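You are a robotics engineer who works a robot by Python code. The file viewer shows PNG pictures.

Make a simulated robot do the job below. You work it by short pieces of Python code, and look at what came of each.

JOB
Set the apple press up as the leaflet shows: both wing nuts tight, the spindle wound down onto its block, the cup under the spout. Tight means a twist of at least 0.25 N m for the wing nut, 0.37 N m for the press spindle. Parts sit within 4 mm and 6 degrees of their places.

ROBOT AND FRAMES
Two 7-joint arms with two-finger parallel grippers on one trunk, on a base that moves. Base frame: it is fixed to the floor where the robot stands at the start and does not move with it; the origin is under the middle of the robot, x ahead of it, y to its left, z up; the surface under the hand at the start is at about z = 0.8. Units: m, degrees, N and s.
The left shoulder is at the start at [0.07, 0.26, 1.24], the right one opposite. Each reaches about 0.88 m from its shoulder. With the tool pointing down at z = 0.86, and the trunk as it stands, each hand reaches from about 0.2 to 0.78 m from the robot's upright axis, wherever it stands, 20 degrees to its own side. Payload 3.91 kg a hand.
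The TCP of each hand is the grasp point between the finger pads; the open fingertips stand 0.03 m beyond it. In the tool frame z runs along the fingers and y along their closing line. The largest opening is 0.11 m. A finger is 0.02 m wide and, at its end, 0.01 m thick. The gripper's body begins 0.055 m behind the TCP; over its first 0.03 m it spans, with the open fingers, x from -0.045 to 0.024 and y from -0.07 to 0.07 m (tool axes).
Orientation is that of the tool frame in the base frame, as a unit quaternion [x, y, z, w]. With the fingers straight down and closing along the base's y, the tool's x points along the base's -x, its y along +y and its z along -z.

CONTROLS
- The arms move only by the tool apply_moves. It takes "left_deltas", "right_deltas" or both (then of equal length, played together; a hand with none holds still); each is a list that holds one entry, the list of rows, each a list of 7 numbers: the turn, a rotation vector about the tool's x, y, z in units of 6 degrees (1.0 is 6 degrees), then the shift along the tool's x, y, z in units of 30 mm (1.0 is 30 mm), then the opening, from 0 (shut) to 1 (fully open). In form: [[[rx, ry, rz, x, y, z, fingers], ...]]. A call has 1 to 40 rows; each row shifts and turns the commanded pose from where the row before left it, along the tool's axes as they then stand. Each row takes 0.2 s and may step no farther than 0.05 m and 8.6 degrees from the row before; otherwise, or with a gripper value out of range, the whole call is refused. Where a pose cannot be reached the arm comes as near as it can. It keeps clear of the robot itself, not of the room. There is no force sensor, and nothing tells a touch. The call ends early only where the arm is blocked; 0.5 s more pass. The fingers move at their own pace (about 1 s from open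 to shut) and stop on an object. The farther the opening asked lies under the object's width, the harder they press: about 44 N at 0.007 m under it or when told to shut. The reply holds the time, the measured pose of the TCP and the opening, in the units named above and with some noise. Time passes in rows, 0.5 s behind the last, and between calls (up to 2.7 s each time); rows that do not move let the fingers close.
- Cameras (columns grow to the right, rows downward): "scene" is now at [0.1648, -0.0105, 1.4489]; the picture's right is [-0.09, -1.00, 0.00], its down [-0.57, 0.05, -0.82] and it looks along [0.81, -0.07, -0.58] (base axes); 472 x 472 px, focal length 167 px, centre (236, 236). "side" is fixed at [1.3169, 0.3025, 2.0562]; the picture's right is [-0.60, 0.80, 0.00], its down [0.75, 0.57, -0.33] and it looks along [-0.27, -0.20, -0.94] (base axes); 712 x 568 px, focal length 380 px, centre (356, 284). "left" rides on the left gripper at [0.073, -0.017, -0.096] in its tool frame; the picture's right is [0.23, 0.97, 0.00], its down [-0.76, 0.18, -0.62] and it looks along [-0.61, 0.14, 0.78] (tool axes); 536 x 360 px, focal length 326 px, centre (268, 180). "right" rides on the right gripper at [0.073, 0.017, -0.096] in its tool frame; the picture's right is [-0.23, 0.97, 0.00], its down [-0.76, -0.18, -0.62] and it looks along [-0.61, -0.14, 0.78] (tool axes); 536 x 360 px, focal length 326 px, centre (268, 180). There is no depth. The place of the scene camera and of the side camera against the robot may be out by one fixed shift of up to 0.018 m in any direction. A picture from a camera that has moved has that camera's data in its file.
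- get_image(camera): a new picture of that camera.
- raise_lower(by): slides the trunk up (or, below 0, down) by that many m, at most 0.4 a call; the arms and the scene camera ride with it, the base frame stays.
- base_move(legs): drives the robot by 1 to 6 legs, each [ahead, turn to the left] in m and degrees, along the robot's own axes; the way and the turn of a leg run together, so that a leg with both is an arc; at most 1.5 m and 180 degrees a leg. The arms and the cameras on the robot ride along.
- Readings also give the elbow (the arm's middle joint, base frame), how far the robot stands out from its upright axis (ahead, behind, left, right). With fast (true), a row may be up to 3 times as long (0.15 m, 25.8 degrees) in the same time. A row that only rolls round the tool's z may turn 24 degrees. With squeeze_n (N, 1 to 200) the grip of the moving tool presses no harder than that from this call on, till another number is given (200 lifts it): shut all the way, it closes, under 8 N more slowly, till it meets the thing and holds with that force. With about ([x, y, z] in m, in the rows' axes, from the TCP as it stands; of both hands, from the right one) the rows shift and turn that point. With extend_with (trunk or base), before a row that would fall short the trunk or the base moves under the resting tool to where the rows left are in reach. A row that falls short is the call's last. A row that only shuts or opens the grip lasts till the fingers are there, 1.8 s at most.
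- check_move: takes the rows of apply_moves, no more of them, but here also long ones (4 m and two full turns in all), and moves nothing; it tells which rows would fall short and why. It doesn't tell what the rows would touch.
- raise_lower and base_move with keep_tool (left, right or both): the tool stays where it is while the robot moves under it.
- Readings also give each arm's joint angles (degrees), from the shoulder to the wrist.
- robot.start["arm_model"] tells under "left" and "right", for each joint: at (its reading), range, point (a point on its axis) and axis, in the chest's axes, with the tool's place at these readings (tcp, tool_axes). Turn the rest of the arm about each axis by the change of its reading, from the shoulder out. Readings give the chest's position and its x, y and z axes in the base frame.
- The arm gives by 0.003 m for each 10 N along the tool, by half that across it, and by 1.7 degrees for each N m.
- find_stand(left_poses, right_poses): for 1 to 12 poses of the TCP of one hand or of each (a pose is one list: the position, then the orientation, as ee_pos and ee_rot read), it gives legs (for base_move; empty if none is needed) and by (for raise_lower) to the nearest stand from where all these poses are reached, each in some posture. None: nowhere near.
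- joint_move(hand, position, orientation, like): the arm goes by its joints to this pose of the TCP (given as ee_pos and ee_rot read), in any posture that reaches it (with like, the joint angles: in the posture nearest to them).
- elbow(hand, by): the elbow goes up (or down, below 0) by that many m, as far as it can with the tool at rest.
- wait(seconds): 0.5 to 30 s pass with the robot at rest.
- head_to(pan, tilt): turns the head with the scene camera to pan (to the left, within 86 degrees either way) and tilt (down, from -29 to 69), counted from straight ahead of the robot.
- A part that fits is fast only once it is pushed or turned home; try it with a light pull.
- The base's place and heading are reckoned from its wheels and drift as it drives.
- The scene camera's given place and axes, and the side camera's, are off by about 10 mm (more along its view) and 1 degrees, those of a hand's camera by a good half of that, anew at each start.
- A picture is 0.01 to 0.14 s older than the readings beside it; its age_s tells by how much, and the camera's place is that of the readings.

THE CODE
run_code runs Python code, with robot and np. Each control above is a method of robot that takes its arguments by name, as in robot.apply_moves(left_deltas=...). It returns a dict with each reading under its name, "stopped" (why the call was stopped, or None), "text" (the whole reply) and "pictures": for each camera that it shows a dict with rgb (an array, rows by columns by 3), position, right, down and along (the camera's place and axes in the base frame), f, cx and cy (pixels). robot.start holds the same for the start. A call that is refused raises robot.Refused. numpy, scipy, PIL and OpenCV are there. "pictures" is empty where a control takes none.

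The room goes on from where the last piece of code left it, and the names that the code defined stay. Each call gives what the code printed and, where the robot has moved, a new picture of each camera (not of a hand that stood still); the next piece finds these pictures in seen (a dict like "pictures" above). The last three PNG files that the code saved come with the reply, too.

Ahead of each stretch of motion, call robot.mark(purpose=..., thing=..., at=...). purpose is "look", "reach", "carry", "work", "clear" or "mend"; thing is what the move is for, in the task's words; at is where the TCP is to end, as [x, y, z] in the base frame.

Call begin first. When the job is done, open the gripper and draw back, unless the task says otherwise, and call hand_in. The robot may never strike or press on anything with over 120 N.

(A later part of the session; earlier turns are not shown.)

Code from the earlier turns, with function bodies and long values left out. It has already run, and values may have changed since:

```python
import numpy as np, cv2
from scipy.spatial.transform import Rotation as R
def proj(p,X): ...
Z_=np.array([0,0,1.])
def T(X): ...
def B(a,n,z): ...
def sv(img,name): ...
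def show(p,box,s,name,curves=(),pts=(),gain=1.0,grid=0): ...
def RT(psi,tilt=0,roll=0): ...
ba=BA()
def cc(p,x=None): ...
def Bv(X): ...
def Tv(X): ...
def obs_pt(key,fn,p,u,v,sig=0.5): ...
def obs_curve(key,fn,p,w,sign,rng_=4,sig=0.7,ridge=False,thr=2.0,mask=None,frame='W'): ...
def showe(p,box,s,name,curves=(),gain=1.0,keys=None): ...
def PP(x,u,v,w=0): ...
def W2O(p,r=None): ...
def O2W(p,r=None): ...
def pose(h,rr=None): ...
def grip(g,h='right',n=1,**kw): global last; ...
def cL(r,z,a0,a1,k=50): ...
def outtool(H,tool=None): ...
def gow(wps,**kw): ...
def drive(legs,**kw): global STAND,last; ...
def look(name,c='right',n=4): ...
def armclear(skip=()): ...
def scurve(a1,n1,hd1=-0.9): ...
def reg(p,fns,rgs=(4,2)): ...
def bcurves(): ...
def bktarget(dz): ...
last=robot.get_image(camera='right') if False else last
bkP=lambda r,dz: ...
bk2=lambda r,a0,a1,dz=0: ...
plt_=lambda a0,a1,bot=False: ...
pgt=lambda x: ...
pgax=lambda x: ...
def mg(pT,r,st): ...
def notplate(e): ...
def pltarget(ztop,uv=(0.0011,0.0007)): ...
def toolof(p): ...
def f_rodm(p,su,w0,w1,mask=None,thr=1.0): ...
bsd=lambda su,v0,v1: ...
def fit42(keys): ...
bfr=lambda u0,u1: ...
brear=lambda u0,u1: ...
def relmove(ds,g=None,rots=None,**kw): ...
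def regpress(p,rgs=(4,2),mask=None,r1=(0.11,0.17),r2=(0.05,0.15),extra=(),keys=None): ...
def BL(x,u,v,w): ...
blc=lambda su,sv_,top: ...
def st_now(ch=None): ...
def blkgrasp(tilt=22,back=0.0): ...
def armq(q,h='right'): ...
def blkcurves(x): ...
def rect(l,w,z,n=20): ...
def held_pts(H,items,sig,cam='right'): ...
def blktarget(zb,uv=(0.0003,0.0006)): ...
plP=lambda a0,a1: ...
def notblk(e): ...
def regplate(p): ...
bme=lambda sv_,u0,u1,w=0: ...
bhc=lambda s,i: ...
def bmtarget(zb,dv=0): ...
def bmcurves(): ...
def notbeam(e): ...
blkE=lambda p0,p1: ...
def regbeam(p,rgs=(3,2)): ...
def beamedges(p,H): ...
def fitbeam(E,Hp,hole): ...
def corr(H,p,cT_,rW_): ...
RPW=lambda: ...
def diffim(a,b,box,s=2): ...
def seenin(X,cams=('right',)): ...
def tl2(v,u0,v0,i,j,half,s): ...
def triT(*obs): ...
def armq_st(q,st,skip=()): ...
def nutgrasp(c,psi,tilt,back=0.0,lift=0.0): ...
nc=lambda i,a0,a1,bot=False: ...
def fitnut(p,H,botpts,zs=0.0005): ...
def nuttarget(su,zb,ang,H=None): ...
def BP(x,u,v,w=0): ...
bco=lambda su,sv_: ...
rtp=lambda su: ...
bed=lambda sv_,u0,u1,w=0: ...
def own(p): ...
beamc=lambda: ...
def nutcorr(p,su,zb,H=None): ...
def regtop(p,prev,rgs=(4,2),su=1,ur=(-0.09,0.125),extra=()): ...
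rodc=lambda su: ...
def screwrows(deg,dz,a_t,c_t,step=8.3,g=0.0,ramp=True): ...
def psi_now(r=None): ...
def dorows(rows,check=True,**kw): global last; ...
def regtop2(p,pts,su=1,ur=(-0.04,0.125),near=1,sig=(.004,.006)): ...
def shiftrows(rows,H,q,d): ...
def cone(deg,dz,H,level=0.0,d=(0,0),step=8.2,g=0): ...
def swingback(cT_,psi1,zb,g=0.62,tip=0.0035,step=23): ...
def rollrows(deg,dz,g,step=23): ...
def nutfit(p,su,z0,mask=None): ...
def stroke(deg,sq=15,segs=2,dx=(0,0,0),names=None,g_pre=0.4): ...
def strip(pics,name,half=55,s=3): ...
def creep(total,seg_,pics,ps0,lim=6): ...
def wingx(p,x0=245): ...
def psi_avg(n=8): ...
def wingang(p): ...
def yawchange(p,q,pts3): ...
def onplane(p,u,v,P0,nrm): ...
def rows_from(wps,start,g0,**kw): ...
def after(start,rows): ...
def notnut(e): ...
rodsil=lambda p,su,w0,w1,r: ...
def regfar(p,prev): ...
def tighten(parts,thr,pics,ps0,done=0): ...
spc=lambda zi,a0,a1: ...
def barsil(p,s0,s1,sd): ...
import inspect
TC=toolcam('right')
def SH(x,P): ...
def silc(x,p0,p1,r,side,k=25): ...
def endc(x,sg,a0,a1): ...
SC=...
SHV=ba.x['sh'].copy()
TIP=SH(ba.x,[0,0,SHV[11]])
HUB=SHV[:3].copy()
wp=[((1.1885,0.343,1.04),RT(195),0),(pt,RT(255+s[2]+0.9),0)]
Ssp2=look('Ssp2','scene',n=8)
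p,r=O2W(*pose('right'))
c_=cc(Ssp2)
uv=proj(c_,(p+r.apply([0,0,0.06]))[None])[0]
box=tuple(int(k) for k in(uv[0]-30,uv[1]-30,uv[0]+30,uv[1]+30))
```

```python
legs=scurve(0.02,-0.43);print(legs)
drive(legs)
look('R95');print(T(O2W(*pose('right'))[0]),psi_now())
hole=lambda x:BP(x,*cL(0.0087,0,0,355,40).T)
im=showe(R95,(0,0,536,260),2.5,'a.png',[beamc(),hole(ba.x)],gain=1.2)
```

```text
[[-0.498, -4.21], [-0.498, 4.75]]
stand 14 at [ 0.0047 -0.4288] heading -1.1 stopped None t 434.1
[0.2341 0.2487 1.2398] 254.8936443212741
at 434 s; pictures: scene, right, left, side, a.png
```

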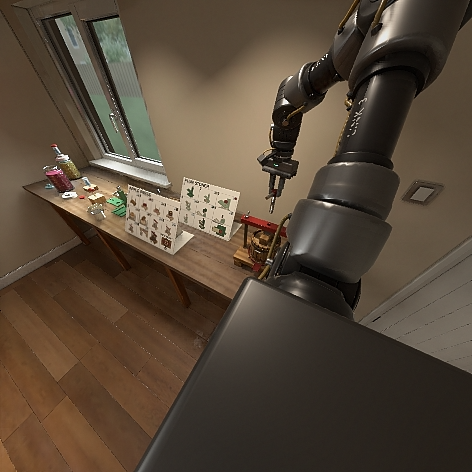

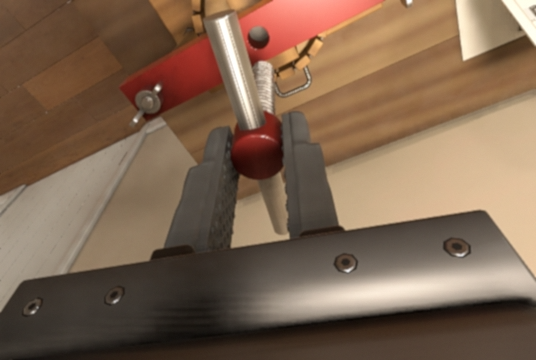

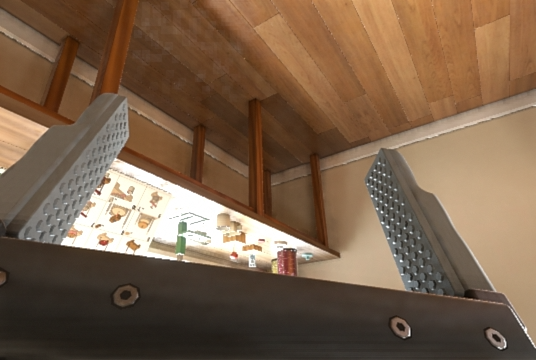

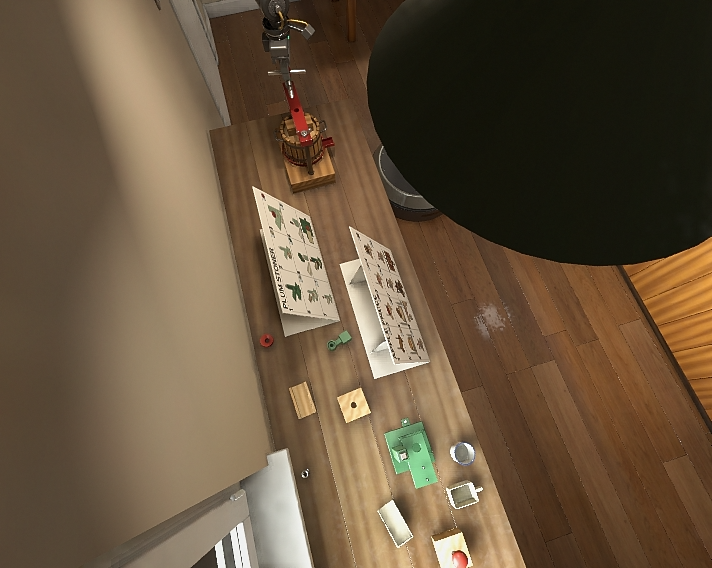

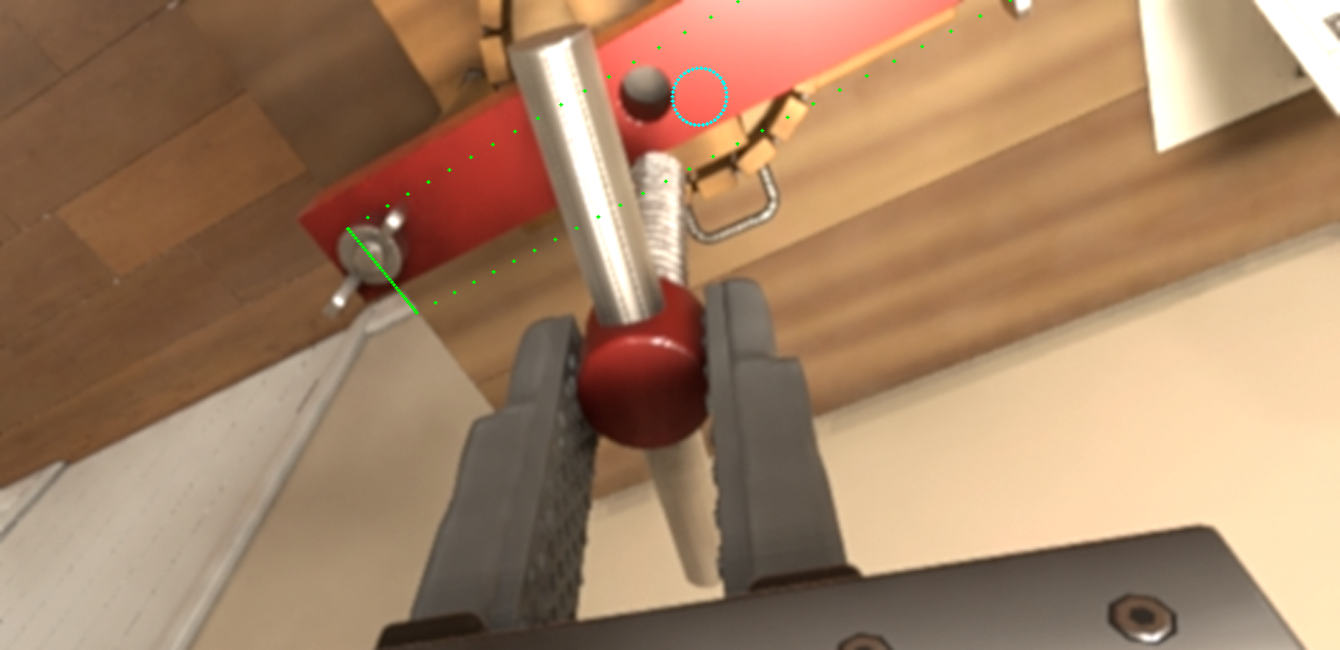

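```python
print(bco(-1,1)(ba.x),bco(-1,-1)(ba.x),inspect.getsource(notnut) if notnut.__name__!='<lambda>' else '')
ba.add('hr',[0.008],[0.001])
hole=lambda x:BP(x,*cL(x['hr'][0],0,0,355,40).T)
FR=1 if bco(-1,1)(ba.x)[...,1]<bco(-1,-1)(ba.x)[...,1] else -1
spm=cv2.convexHull(proj(TC,np.vstack([SC[k](ba.x) for k in('e1','bL','bR')])).astype(np.float32))
spm2=cv2.convexHull(proj(TC,np.vstack([SC[k](ba.x) for k in('tip','sR','sL','top')])).astype(np.float32))
def notsp(e,m=2.5): return np.array([cv2.pointPolygonTest(spm,(float(a),float(b)),True)<-m and cv2.pointPolygonTest(spm2,(float(a),float(b)),True)<-m for a,b in e])
obs_pt('mh',lambda x:BP(x,0,0),R95,258.4,37.6,1);obs_pt('mc',bco(-1,FR),R95,120,86.8,1)
ba.solve(['st14','vR95'],own(R95),verbose=False)
def f95(p,rg):
    obs_curve('bhc',hole,p,[1,0,0],0,rg,mask=notsp)
    obs_curve('bedr',bed(-FR,-0.085,-0.02),p,[1,-2,0],0,rg,mask=notsp);obs_curve('bedr2',bed(-FR,0.01,0.085),p,[1,-2,0],0,rg,mask=notsp)
    obs_curve('bedf',bed(FR,-0.125,0.06,-0.0235),p,[1,-2,0],0,rg,mask=notsp)
    obs_curve('bend',lambda x:BP(x,-x['bm2'][3],FR*np.linspace(0.018,0.002,20)),p,[1,-2,0],0,rg)
reg(R95,[lambda rg:f95(R95,rg)],rgs=(3,2))
ba.solve(['st14','vR95','hr'],own(R95));ba.p('hr')
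showe(R95,(100,0,420,140),4,'a.png',[beamc(),hole(ba.x)],gain=1.2);print(T(toolof(R95)[0]),T(O2W(*pose('right'))[0]),psi_now())
```

```text
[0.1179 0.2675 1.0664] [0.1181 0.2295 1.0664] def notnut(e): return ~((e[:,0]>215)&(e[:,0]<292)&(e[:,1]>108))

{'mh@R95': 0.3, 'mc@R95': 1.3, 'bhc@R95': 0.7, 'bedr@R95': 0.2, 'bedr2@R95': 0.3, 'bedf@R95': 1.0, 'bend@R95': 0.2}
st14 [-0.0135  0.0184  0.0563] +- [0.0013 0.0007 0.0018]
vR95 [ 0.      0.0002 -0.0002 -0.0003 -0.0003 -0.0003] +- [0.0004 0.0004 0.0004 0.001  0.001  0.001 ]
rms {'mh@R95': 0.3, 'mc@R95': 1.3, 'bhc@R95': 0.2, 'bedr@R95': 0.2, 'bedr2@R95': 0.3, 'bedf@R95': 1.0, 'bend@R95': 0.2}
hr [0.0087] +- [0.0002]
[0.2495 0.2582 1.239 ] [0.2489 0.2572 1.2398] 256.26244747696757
at 434 s; pictures: a.png
```

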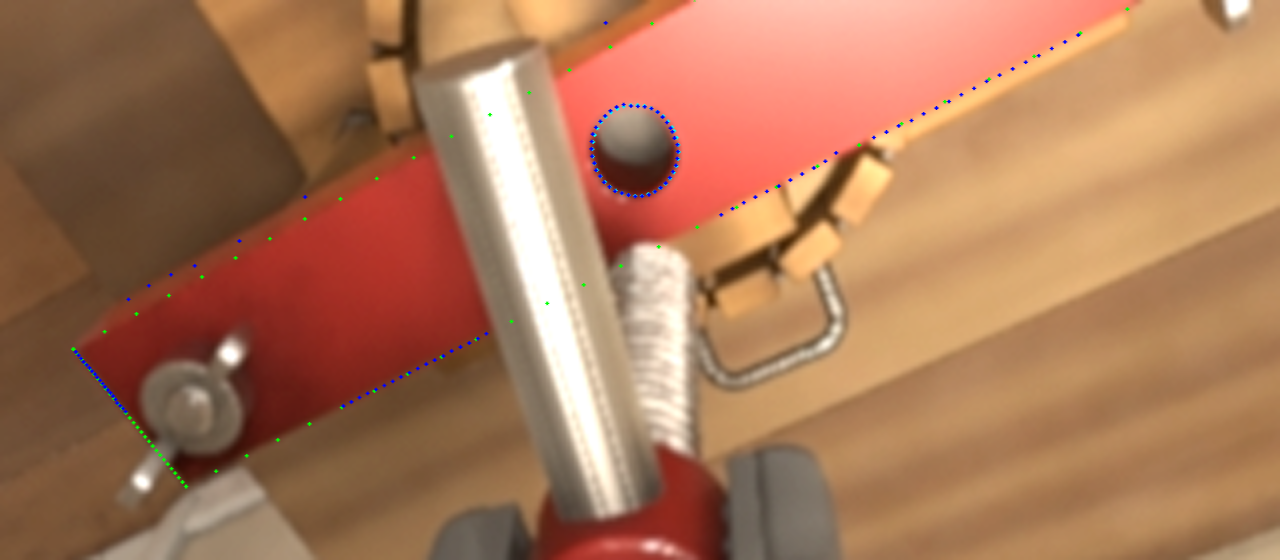

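```python
HS=(TIP.copy()-np.array([0.0002,0,0.0005]),R.from_rotvec(SHV[3:6]))
def spcorr(p,zt,H=None):
    H=H or HS;tl=toolof(p);ax=(tl[1]*H[1]).apply([0,0,1]);q=R.from_rotvec(np.cross(ax,-Z_))
    c_=BP(ba.x,0,0).copy();c_[2]=zt
    return corr(H,p,c_,q*tl[1]*H[1])
d,q=spcorr(R95,1.0667+0.008);print(d,q.as_rotvec(degrees=True))
relmove([d],rots=[q],v=0.02)
look('R96');ba.add('vR96',np.zeros(6),[.002]*3+[.003]*3)
def regh(p,rgs=(4,2)):
    for rg in rgs:
        f95(p,rg);obs_curve('bedt',bed(FR,-0.125,-0.03),p,[1,0,0],0,2,mask=notsp,thr=1) if 0 else None
        ba.solve(['v'+p['name']],own(p),verbose=rg==rgs[-1])
    ba.p('v'+p['name'])
regh(R96)
showe(R96,(60,0,470,170),3.2,'a.png',[beamc(),hole(ba.x)],gain=1.2);print(spcorr(R96,1.0667+0.008)[0],outtool(HS,toolof(R96)))
showe(R96,(230,35,300,105),12,'b.png',[hole(ba.x)],gain=1.0);
```

```text
[-0.001  -0.0073 -0.053 ] [ 0.0815  0.2147 -0.    ]
right 5 rows; err mm [0.  0.8 0.1] deg [-0.2  -0.23  0.02]
t 435.6 stopped None base [-0.0265, -0.2084, 50.6] chest 1.32
  left T [ 0.5568 -0.7385  1.2271] [-0.024, 0.975, 0.065, 0.211] open 0.1099 q [-33.8, 129.8, 37.5, 119.2, -46.7, 13.2, 108.1]
  right T [0.2255 0.2433 1.1873] [0.448, 0.894, -0.001, -0.002] open 0.0231 q [4.3, 137.8, -49.4, 110.2, -35.7, 32.5, -153.6]
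rms {'bhc@R96': 0.2, 'bedr@R96': 0.2, 'bedr2@R96': 0.3, 'bedf@R96': 0.7, 'bend@R96': 0.1}
vR96 [-0.0008 -0.0009 -0.0007  0.0003  0.0002 -0.0017] +- [0.0007 0.0007 0.0006 0.0027 0.0025 0.0015]
[-0.0008  0.0006 -0.0003] (array([0.2495, 0.2487, 1.075 ]), array([141.1127, 111.558 ,  -0.0473]))
at 436 s; pictures: scene, right, side, a.png, b.png
```

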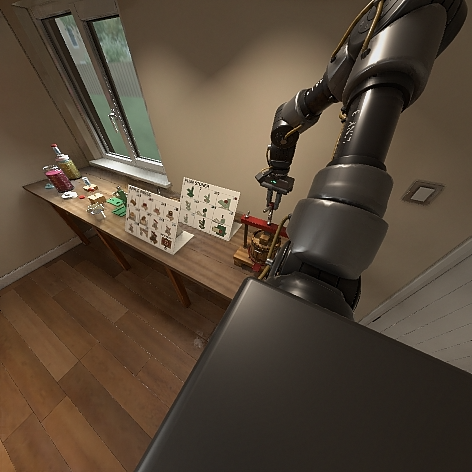

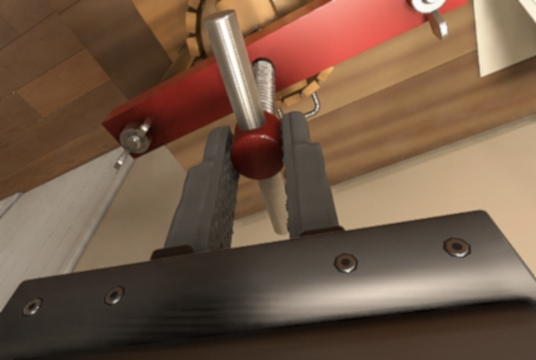

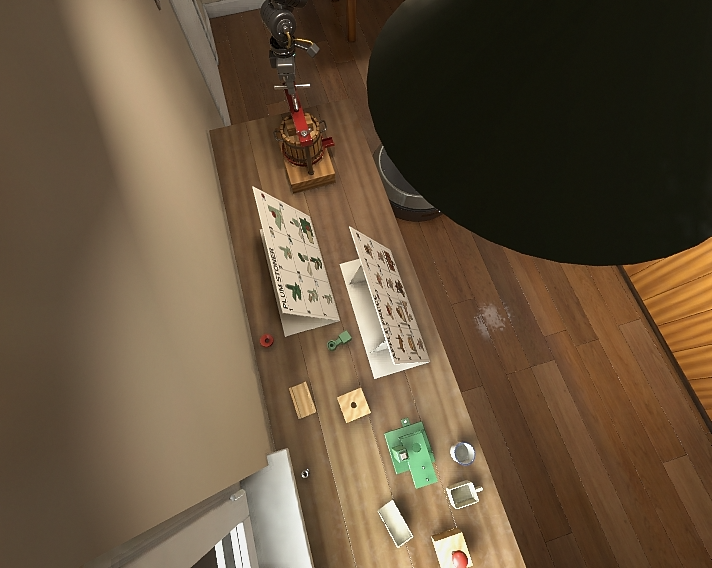

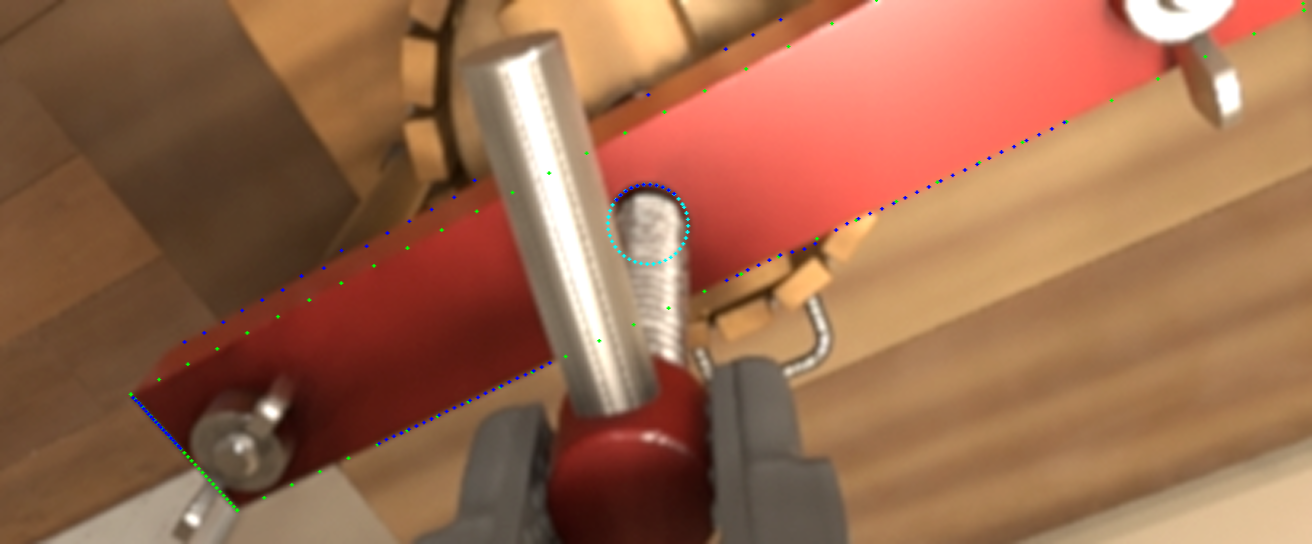

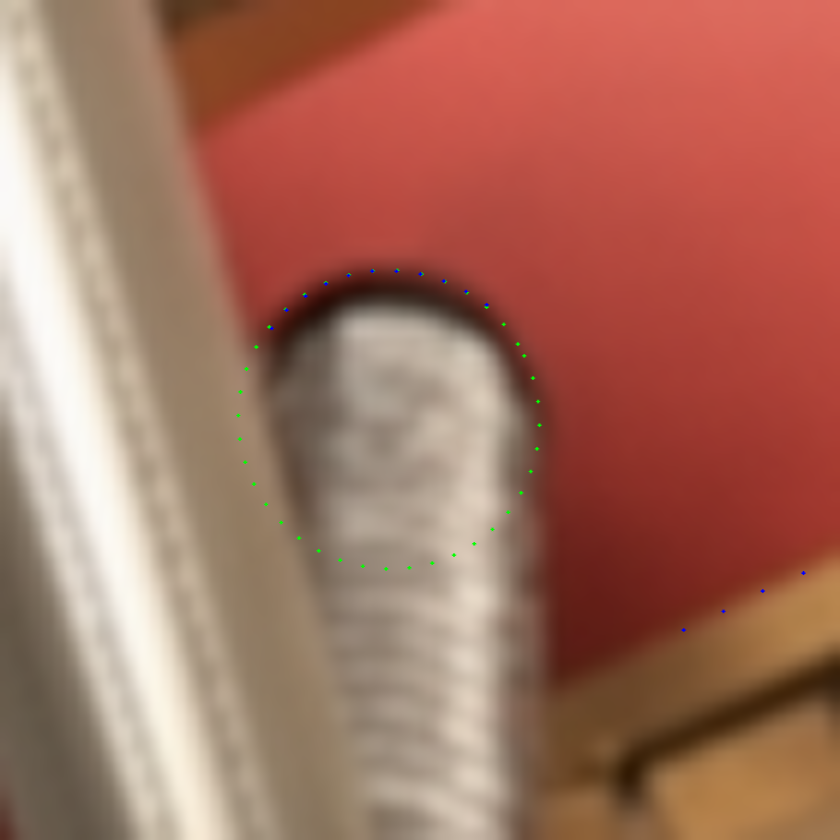

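```python
d,q=spcorr(R96,1.0667+0.008);print(d,q.as_rotvec(degrees=True))
relmove([d+[0,0,-0.004],d+[0,0,-0.014]],rots=[q,q],v=0.004,rnd=0.002)
look('R97');ba.add('vR97',ba.x['vR96'],[.002]*3+[.003]*3);regh(R97)
print(outtool(HS,toolof(R97))[0],spcorr(R97,1.0607)[0])
showe(R97,(60,0,470,200),3.2,'a.png',[beamc(),hole(ba.x)],gain=1.2)
sv(show(dict(TC,rgb=R97['rgb']),(190,0,310,245),4,None,[f(ba.x) for f in SC.values()]),'b.png')
```

```text
[-0.0008  0.0006 -0.0003] [0.0262 0.1177 0.    ]
right 6 rows; err mm [ 0.  -1.4  4.6] deg [ 0.07  0.24 -0.02]
t 437.0 stopped None base [-0.0265, -0.2084, 50.5] chest 1.3202
  left T [ 0.5555 -0.7405  1.2265] [-0.024, 0.975, 0.065, 0.211] open 0.1099 q [-33.8, 129.8, 37.5, 119.2, -46.7, 13.2, 108.1]
  right T [0.2232 0.2454 1.1775] [0.449, 0.894, -0.001, -0.005] open 0.0231 q [3.7, 136.5, -49.7, 109.8, -35.4, 31.8, -153.8]
none bhc@R97
none bhc@R97
rms {'bedr@R97': 0.2, 'bedr2@R97': 0.4, 'bedf@R97': 0.9, 'bend@R97': 0.1}
vR97 [-0.0004  0.0004 -0.0016 -0.0004  0.0001 -0.0025] +- [0.0009 0.0007 0.001  0.0028 0.0026 0.0016]
[0.2488 0.249  1.0656] [-0.0003 -0.0004 -0.0049]
at 437 s; pictures: scene, right, side, a.png, b.png
```

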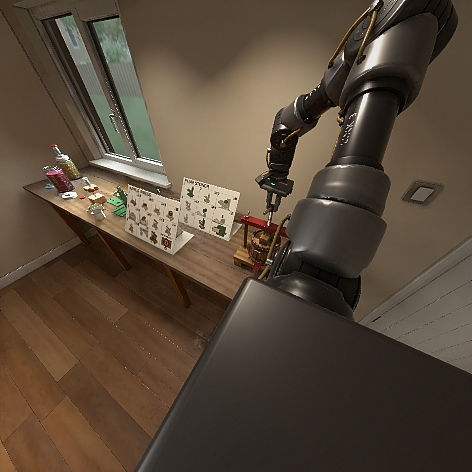

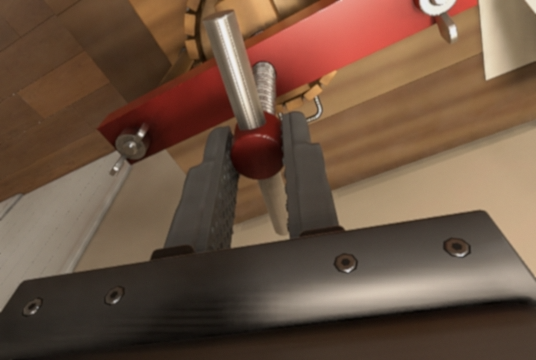

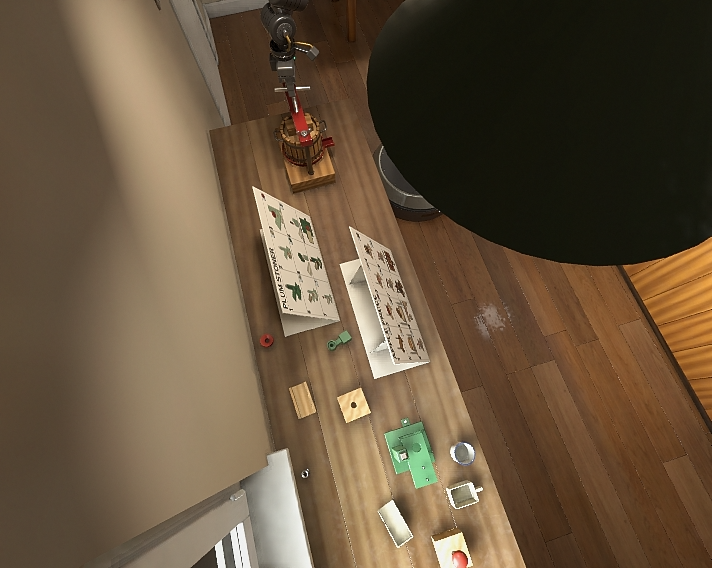

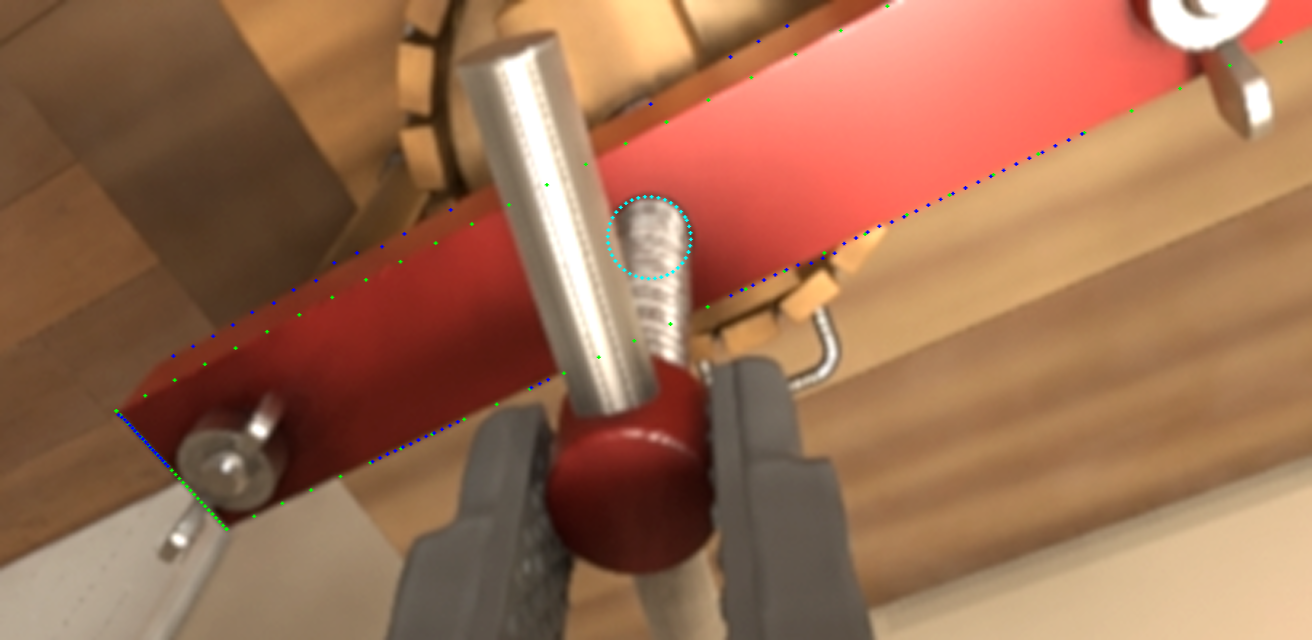

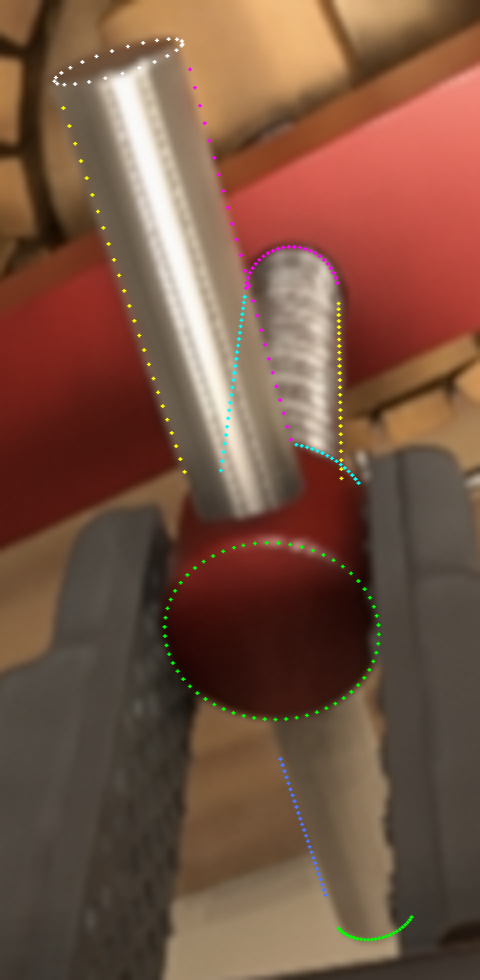

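```python
a_=show(cc(R96),(235,42,290,97),12,None,[Bv(hole(ba.x))],gain=1.3);b_=show(cc(R97),(235,42,290,97),12,None,[],gain=1.3)
sv(np.hstack([a_,b_]),'a.png')
for p in (R96,R97):
    tl=toolof(p);print(p['name'],'hole in tool',tl[1].inv().apply(B(*BP(ba.x,0,0))-tl[0]),'tip',HS[0],'axis tilt',np.degrees((tl[1]*HS[1]).apply([0,0,1])[:2]))
print(last['right_opening'])
```

```text
R96 hole in tool [ 0.0008 -0.0004  0.12  ] tip [0.0014 0.0003 0.1113] axis tilt [ 0.1177 -0.0262]
R97 hole in tool [0.0013 0.0002 0.1105] tip [0.0014 0.0003 0.1113] axis tilt [-0.2591  0.0775]
0.0231
at 437 s; pictures: a.png
```

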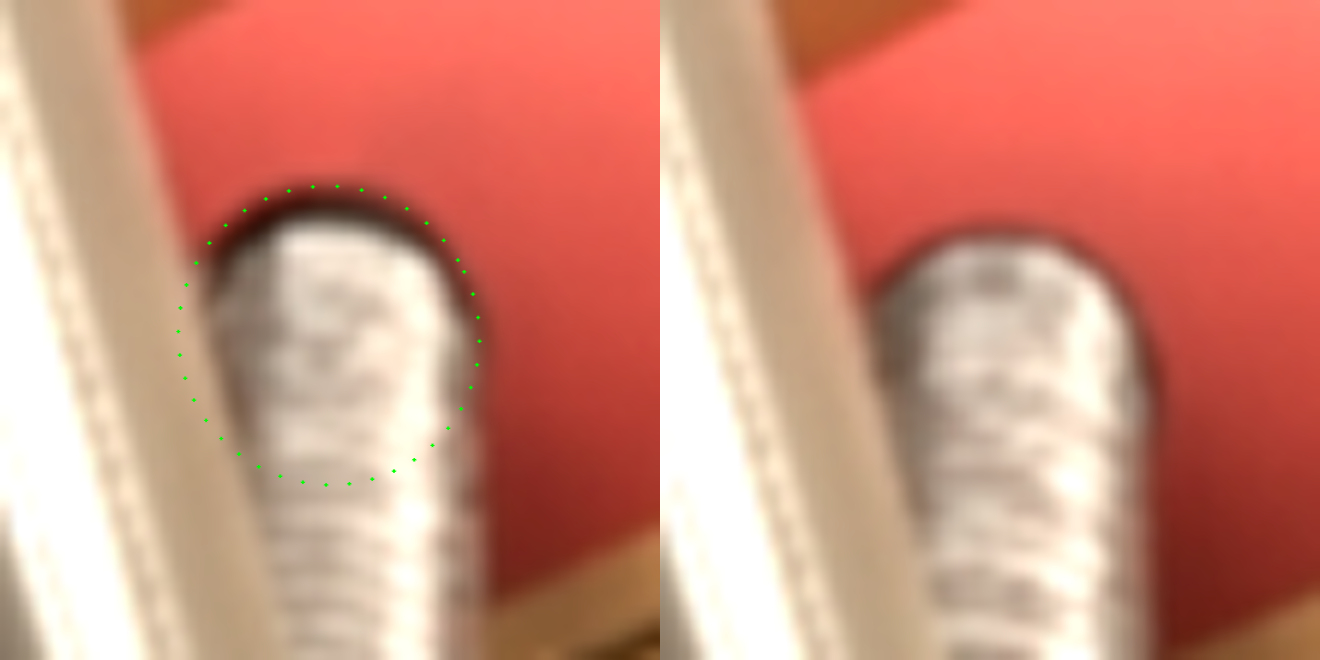

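```python
robot.mark(purpose='work',thing='press spindle',at=[float(v) for v in W2O(B(0.2485,0.249,1.128),RT(255))[0]])
def spin(deg,c,ax=(0,0,1),dz=0,g=0,step=8.4):
    ax=np.array(ax,float)/np.linalg.norm(ax);n=int(np.ceil(abs(deg)/step+(1 if abs(deg)>step else 0)));w=np.ones(n)
    if n>2: w[0]=w[-1]=0.5
    w/=w.sum();rows=[]
    for k in w:
        q=R.from_rotvec(ax*np.radians(deg*k));t=np.array(c)-q.apply(c)+ax*dz*k
        rows.append([*map(float,ax*deg*k/6),*map(float,t/0.03),float(g)])
    return rows
AX=HS[1].apply([0,0,1]);z0=O2W(*pose('right'))[0][2];ps0=psi_now()
dorows(spin(120,np.array([0.0013,0.0002,0.1113]),AX))
print('dz',O2W(*pose('right'))[0][2]-z0,'lag',(psi_now()-(ps0-120)+180)%360-180)
look('R98');sv(show(dict(TC,rgb=R98['rgb']),(190,0,310,245),4,None,[f(ba.x) for f in SC.values()]),'b.png')
```

```text
16 rows T [0.2457 0.2478 1.1745] psi 136.44 open 0.0231 q [16.1, 129.1, -44.8, 110.2, -53.8, 27.0, -38.2] t 440.6
dz -0.002808220021316643 lag 0.17255043231213563
at 441 s; pictures: scene, right, side, b.png
```

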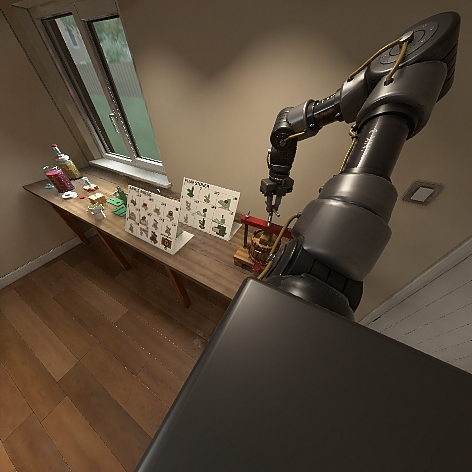

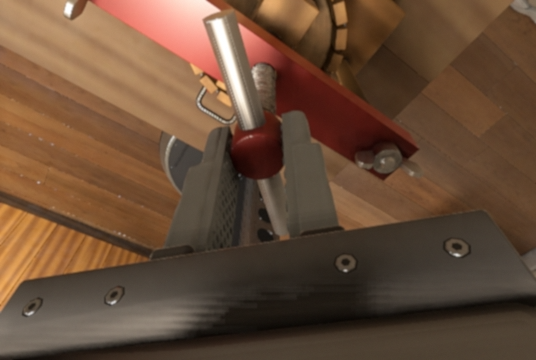

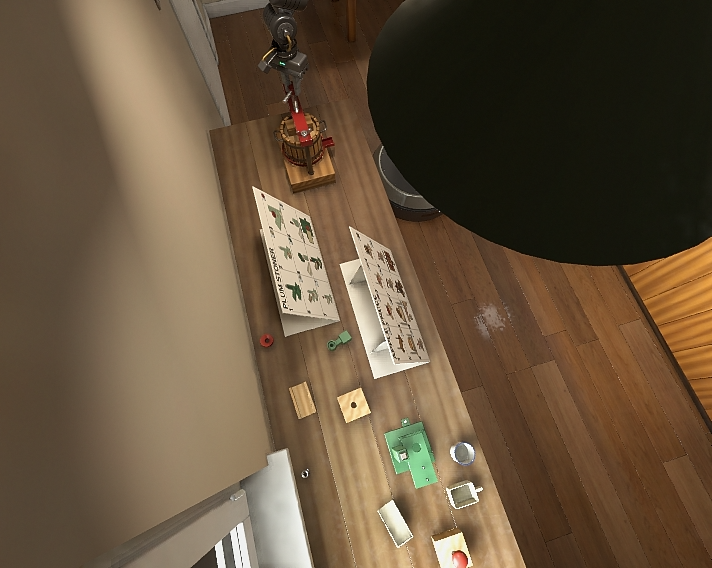

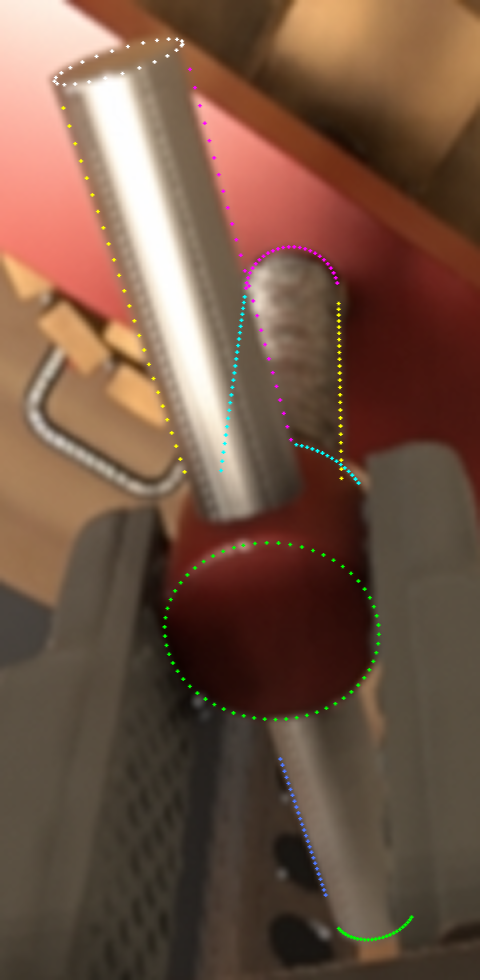

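```python
def nutmask(p):
    cs=[(proj(cc(p),Bv(PP(ba.x,*(cL(0.029,0,0,355,20)+[su*0.1083,0,1.082-ba.x['press'][3]]).T))),su) for su in(-1,1)]
    hs=[cv2.convexHull(c.astype(np.float32)) for c,_ in cs]
    return lambda e:np.array([all(cv2.pointPolygonTest(h,(float(a),float(b)),True)<0 for h in hs) for a,b in e])
def regany(p,mask=notsp,prior=(.002,.003),rgs=(5,3,2),x0=None,verbose=True):
    ba.add('v'+p['name'],np.zeros(6),[prior[0]]*3+[prior[1]]*3)
    if x0 is not None: ba.x['v'+p['name']]=np.array(x0,float)
    for rg in rgs:
        cam=Tv(cc(p)['position']);c0=BP(ba.x,0,0);ev=BP(ba.x,0,1.)-c0;eu=BP(ba.x,1.,0)-c0;cv_=(cam-c0)@ev;nm=nutmask(p);mk=lambda e:mask(e)&nm(e)
        for s_ in(-1,1):
            w=-0.0235 if cv_*s_>0.019 else 0
            for j,(u0,u1) in enumerate(((-0.128,0),(0,0.128))): obs_curve(f'be{s_}{j}',bed(s_,u0,u1,w),p,[1,-2,0],0,rg,mask=mk,thr=1.5)
            obs_curve(f'bn{s_}',lambda x,s_=s_:BP(x,s_*x['bm2'][3],np.linspace(-0.018,0.018,24)),p,[1,-2,0],0,rg,mask=mask,thr=1.5)
        ba.solve(['v'+p['name']],own(p),verbose=verbose and rg==rgs[-1])
    if verbose: ba.p('v'+p['name'])
    tl=toolof(p);h=tl[1].inv().apply(B(*BP(ba.x,0,0))-tl[0]);print(p['name'],'hole in tool',h,'tool',T(tl[0]),'tilt',np.degrees(tl[1].apply([0,0,1])[:2]).round(2));return h
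import io,contextlib
regany(R98)
showe(R98,(40,0,470,200),3,'a.png',[beamc(),hole(ba.x)],gain=1.2);
```

```text
none bn1@R98
none be-10@R98
none bn1@R98
none be-10@R98
none bn1@R98
rms {'be-11@R98': 0.8, 'bn-1@R98': 0.9, 'be10@R98': 0.9, 'be11@R98': 1.7}
vR98 [ 0.002  -0.0012  0.0062 -0.0026  0.0024 -0.0007] +- [0.0009 0.0007 0.0012 0.0027 0.0026 0.0019]
R98 hole in tool [ 0.0062 -0.0015  0.1022] tool [0.2424 0.2461 1.1685] tilt [0.11 0.37]
at 441 s; pictures: a.png
```

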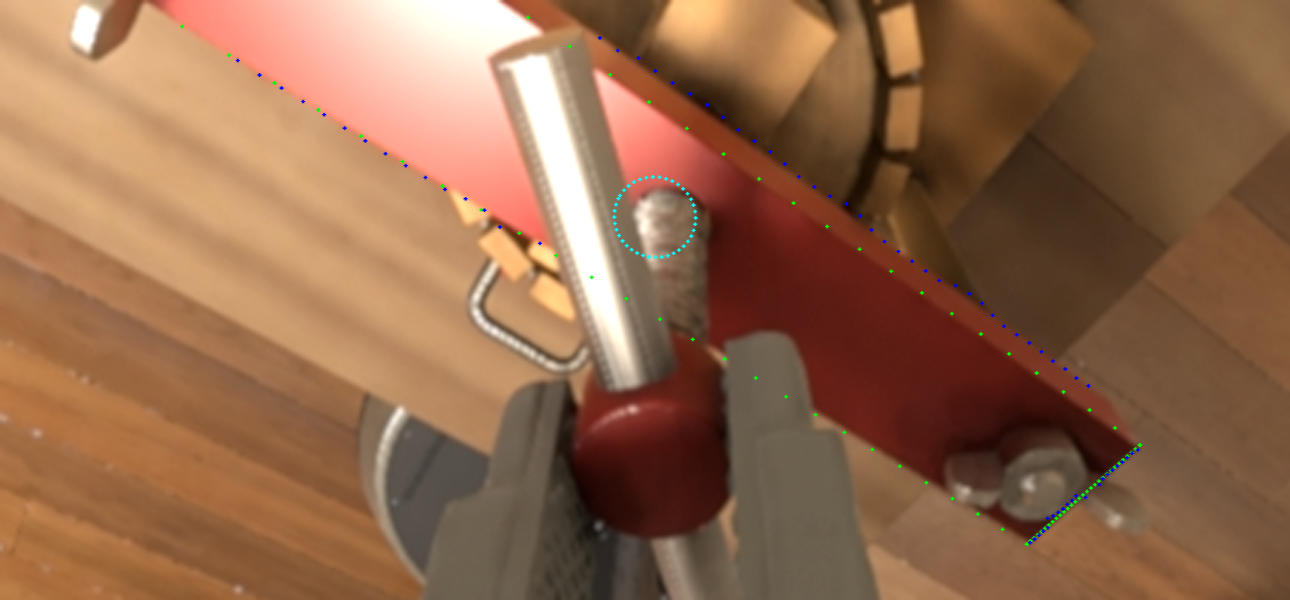

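```python
def toolx(p,x):
    c_=cc(p,x);Mw=np.array([c_['right'],c_['down'],c_['along']]).T;Mt=np.array([TC['right'],TC['down'],TC['along']]).T
    M=Mw@Mt.T;return c_['position']-M@TC['position'],M
def regany(p,mask=notsp,prior=(.002,.003),rgs=(3,2),x0=None,verbose=True,onaxis=None):
    for k in own(p): ba.obs.pop(k)
    ba.add('v'+p['name'],np.zeros(6),[prior[0]]*3+[prior[1]]*3)
    if x0 is not None: ba.x['v'+p['name']]=np.array(x0,float)
    if onaxis is not None:
        def f(x):
            t,M=toolx(p,x);return ((M.T@(B(*BP(x,0,0))-t))[:2]-onaxis)/0.0004
        ba.obs['ax@'+p['name']]=f;ba.solve(['v'+p['name']],own(p),verbose=False)
    for rg in rgs:
        cam=Tv(cc(p)['position']);c0=BP(ba.x,0,0);ev=BP(ba.x,0,1.)-c0;cv_=(cam-c0)@ev;nm=nutmask(p);mk=lambda e:mask(e)&nm(e)
        with contextlib.redirect_stdout(io.StringIO()):
          for s_ in(-1,1):
            w=-0.0235 if cv_*s_>0.019 else 0
            for j,(u0,u1) in enumerate(((-0.128,0),(0,0.128))): obs_curve(f'be{s_}{j}',bed(s_,u0,u1,w),p,[1,-2,0],0,rg,mask=mk,thr=1.5)
            obs_curve(f'bn{s_}',lambda x,s_=s_:BP(x,s_*x['bm2'][3],np.linspace(-0.018,0.018,24)),p,[1,-2,0],0,rg,mask=mask,thr=1.5)
        ba.solve(['v'+p['name']],own(p),verbose=verbose and rg==rgs[-1])
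    if verbose: ba.p('v'+p['name'])
    tl=toolof(p);h=tl[1].inv().apply(B(*BP(ba.x,0,0))-tl[0]);print(p['name'],'hole in tool',h,'tool',T(tl[0]),'tilt',np.degrees(tl[1].apply([0,0,1])[:2]).round(2));return h
regany(R97,onaxis=[0.0014,0.0003]);regany(R98,onaxis=[0.0014,0.0003])
showe(R98,(40,0,470,200),3,'a.png',[beamc(),hole(ba.x)],gain=1.2);
```

```text
rms {'ax@R97': 0.3, 'be-10@R97': 0.9, 'be-11@R97': 1.2, 'bn-1@R97': 0.4, 'be10@R97': 0.2, 'be11@R97': 0.5}
vR97 [-0.0004  0.0003 -0.0012 -0.0008 -0.0004 -0.002 ] +- [0.0007 0.0006 0.0005 0.0026 0.0025 0.0015]
R97 hole in tool [0.0015 0.0003 0.1101] tool [0.2487 0.2515 1.1764] tilt [-0.66 -0.02]
rms {'ax@R98': 0.6, 'be-10@R98': 0.1, 'be-11@R98': 0.6, 'bn-1@R98': 0.9, 'be10@R98': 1.0, 'be11@R98': 1.8}
vR98 [-0.0004 -0.001  -0.0004 -0.0024  0.0001  0.0031] +- [0.0007 0.0007 0.0006 0.0026 0.0025 0.0016]
R98 hole in tool [0.0017 0.0001 0.1074] tool [0.2468 0.248  1.1738] tilt [0.12 0.34]
at 441 s; pictures: a.png
```

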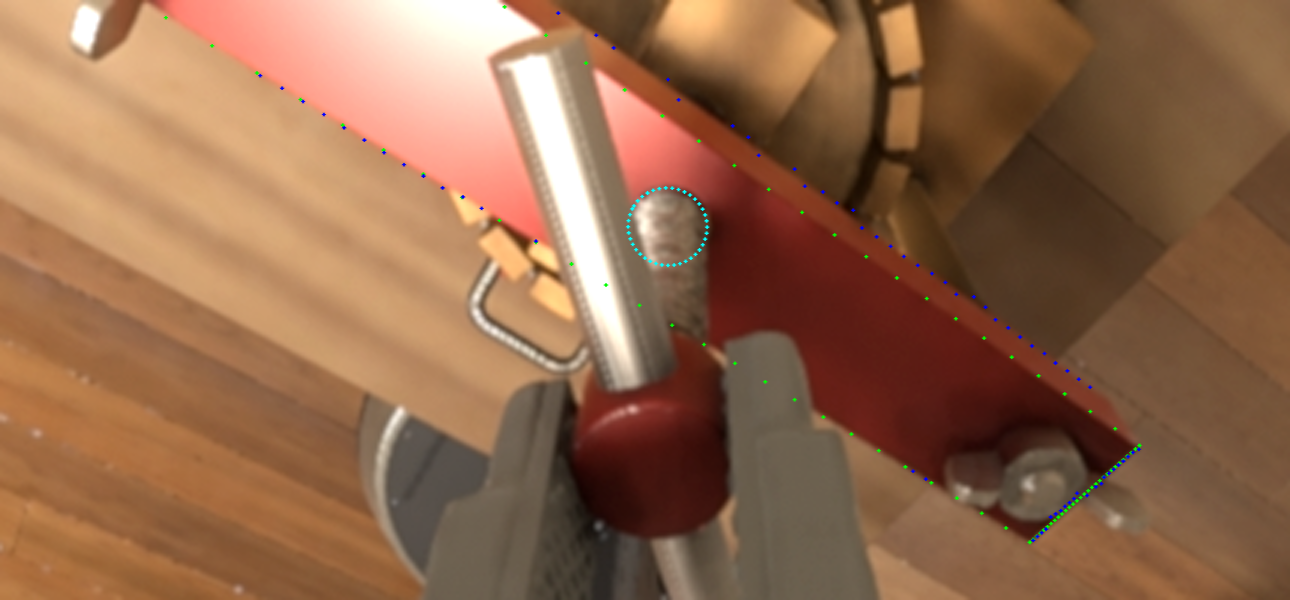

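```python
z0=O2W(*pose('right'))[0][2];ps0=psi_now()
dorows(spin(196,np.array([0.0014,0.0003,0.1074]),AX,dz=0.008*196/360-0.0008))
print('dz',O2W(*pose('right'))[0][2]-z0,'lag',(psi_now()-(ps0-196)+180)%360-180)
look('R99');regany(R99,onaxis=[0.0014,0.0003],rgs=(4,3,2))
showe(R99,(40,0,470,200),3,'a.png',[beamc(),hole(ba.x)],gain=1.2)
sv(show(dict(TC,rgb=R99['rgb']),(190,0,310,245),4,None,[f(ba.x) for f in SC.values()]),'b.png')
```

```text
25 rows T [0.2499 0.2509 1.1704] psi 300.37 open 0.0231 q [24.5, 121.5, -40.3, 107.6, -69.8, 23.5, 154.1] t 446.0
dz -0.004127632182832075 lag -0.07770906629627916
rms {'ax@R99': 0.9, 'be-10@R99': 1.5, 'be-11@R99': 0.8, 'bn-1@R99': 0.7, 'be10@R99': 0.1, 'be11@R99': 0.1, 'bn1@R99': 0.4}
vR99 [ 0.0002 -0.0004 -0.0015 -0.      0.0009 -0.0002] +- [0.0007 0.0006 0.0003 0.0027 0.0023 0.0013]
R99 hole in tool [0.0019 0.0003 0.1033] tool [0.2498 0.2507 1.1696] tilt [-0.09 -0.25]
at 446 s; pictures: scene, right, side, a.png, b.png
```

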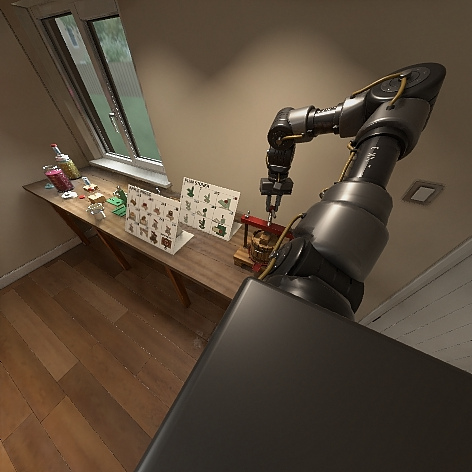

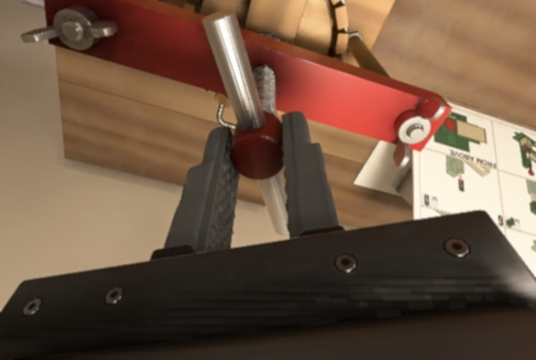

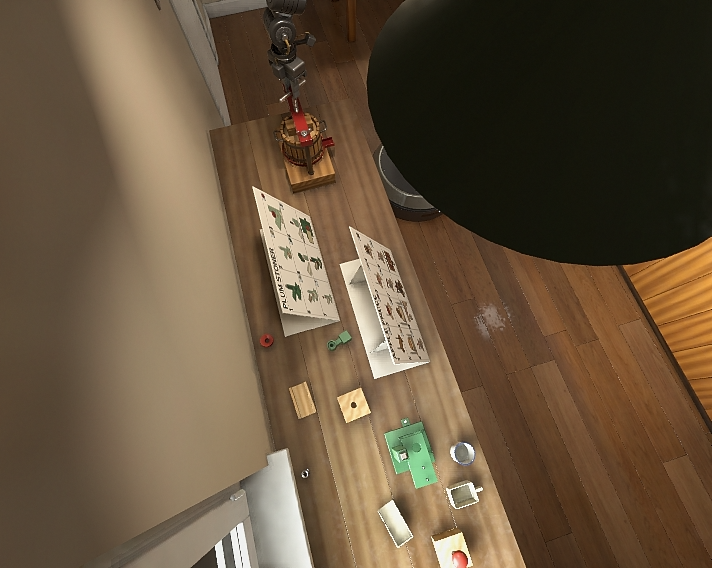

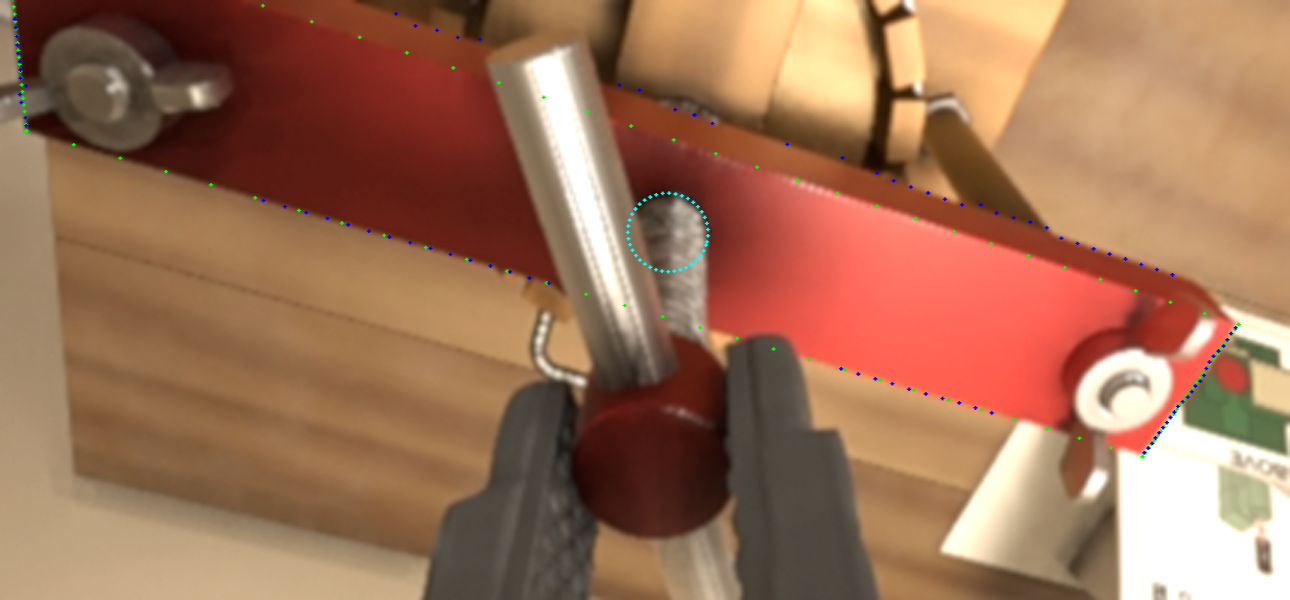

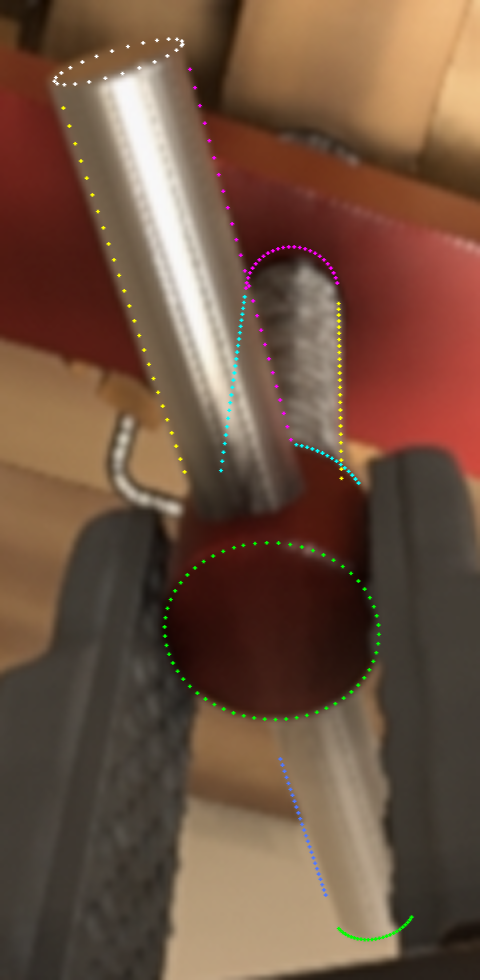

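```python
pa=O2W(*pose('right'));psa=psi_now()
grip(1.0)
print('spring',(psi_now()-psa+180)%360-180,(O2W(*pose('right'))[0]-pa[0])*1e3)
look('R100');regany(R100,onaxis=[0.0014,0.0003],x0=ba.x['vR99'])
print(yawchange(R99,R100,np.array([bco(1,1)(ba.x),bco(1,-1)(ba.x),bco(-1,1)(ba.x),rtp(1)(ba.x),rtp(-1)(ba.x)])))
sv(show(dict(TC,rgb=R100['rgb']),(190,0,310,245),4,None,[f(ba.x) for f in SC.values()]),'b.png');print(rtp(1)(ba.x))
```

```text
opening 0.1098 stopped None T [0.2483 0.2518 1.1695]
spring -0.12985812310580513 [-0.2473 -1.8489 -0.8619]
rms {'ax@R100': 0.9, 'be-10@R100': 1.0, 'be-11@R100': 0.7, 'bn-1@R100': 0.8, 'be10@R100': 0.3, 'be11@R100': 0.2}
vR100 [ 0.0018  0.0002 -0.0031  0.0003 -0.0002 -0.0006] +- [0.0007 0.0006 0.0005 0.0028 0.0024 0.0014]
R100 hole in tool [0.0017 0.0007 0.106 ] tool [0.2493 0.2508 1.1724] tilt [-0.13 -0.25]
shift mm [-0.69  0.57  5.08] turn [ 0.171 -0.113 -0.014] rms 36.3
-0.013517624775539206
[0.3562 0.249  1.0833]
at 447 s; pictures: scene, right, side, b.png
```

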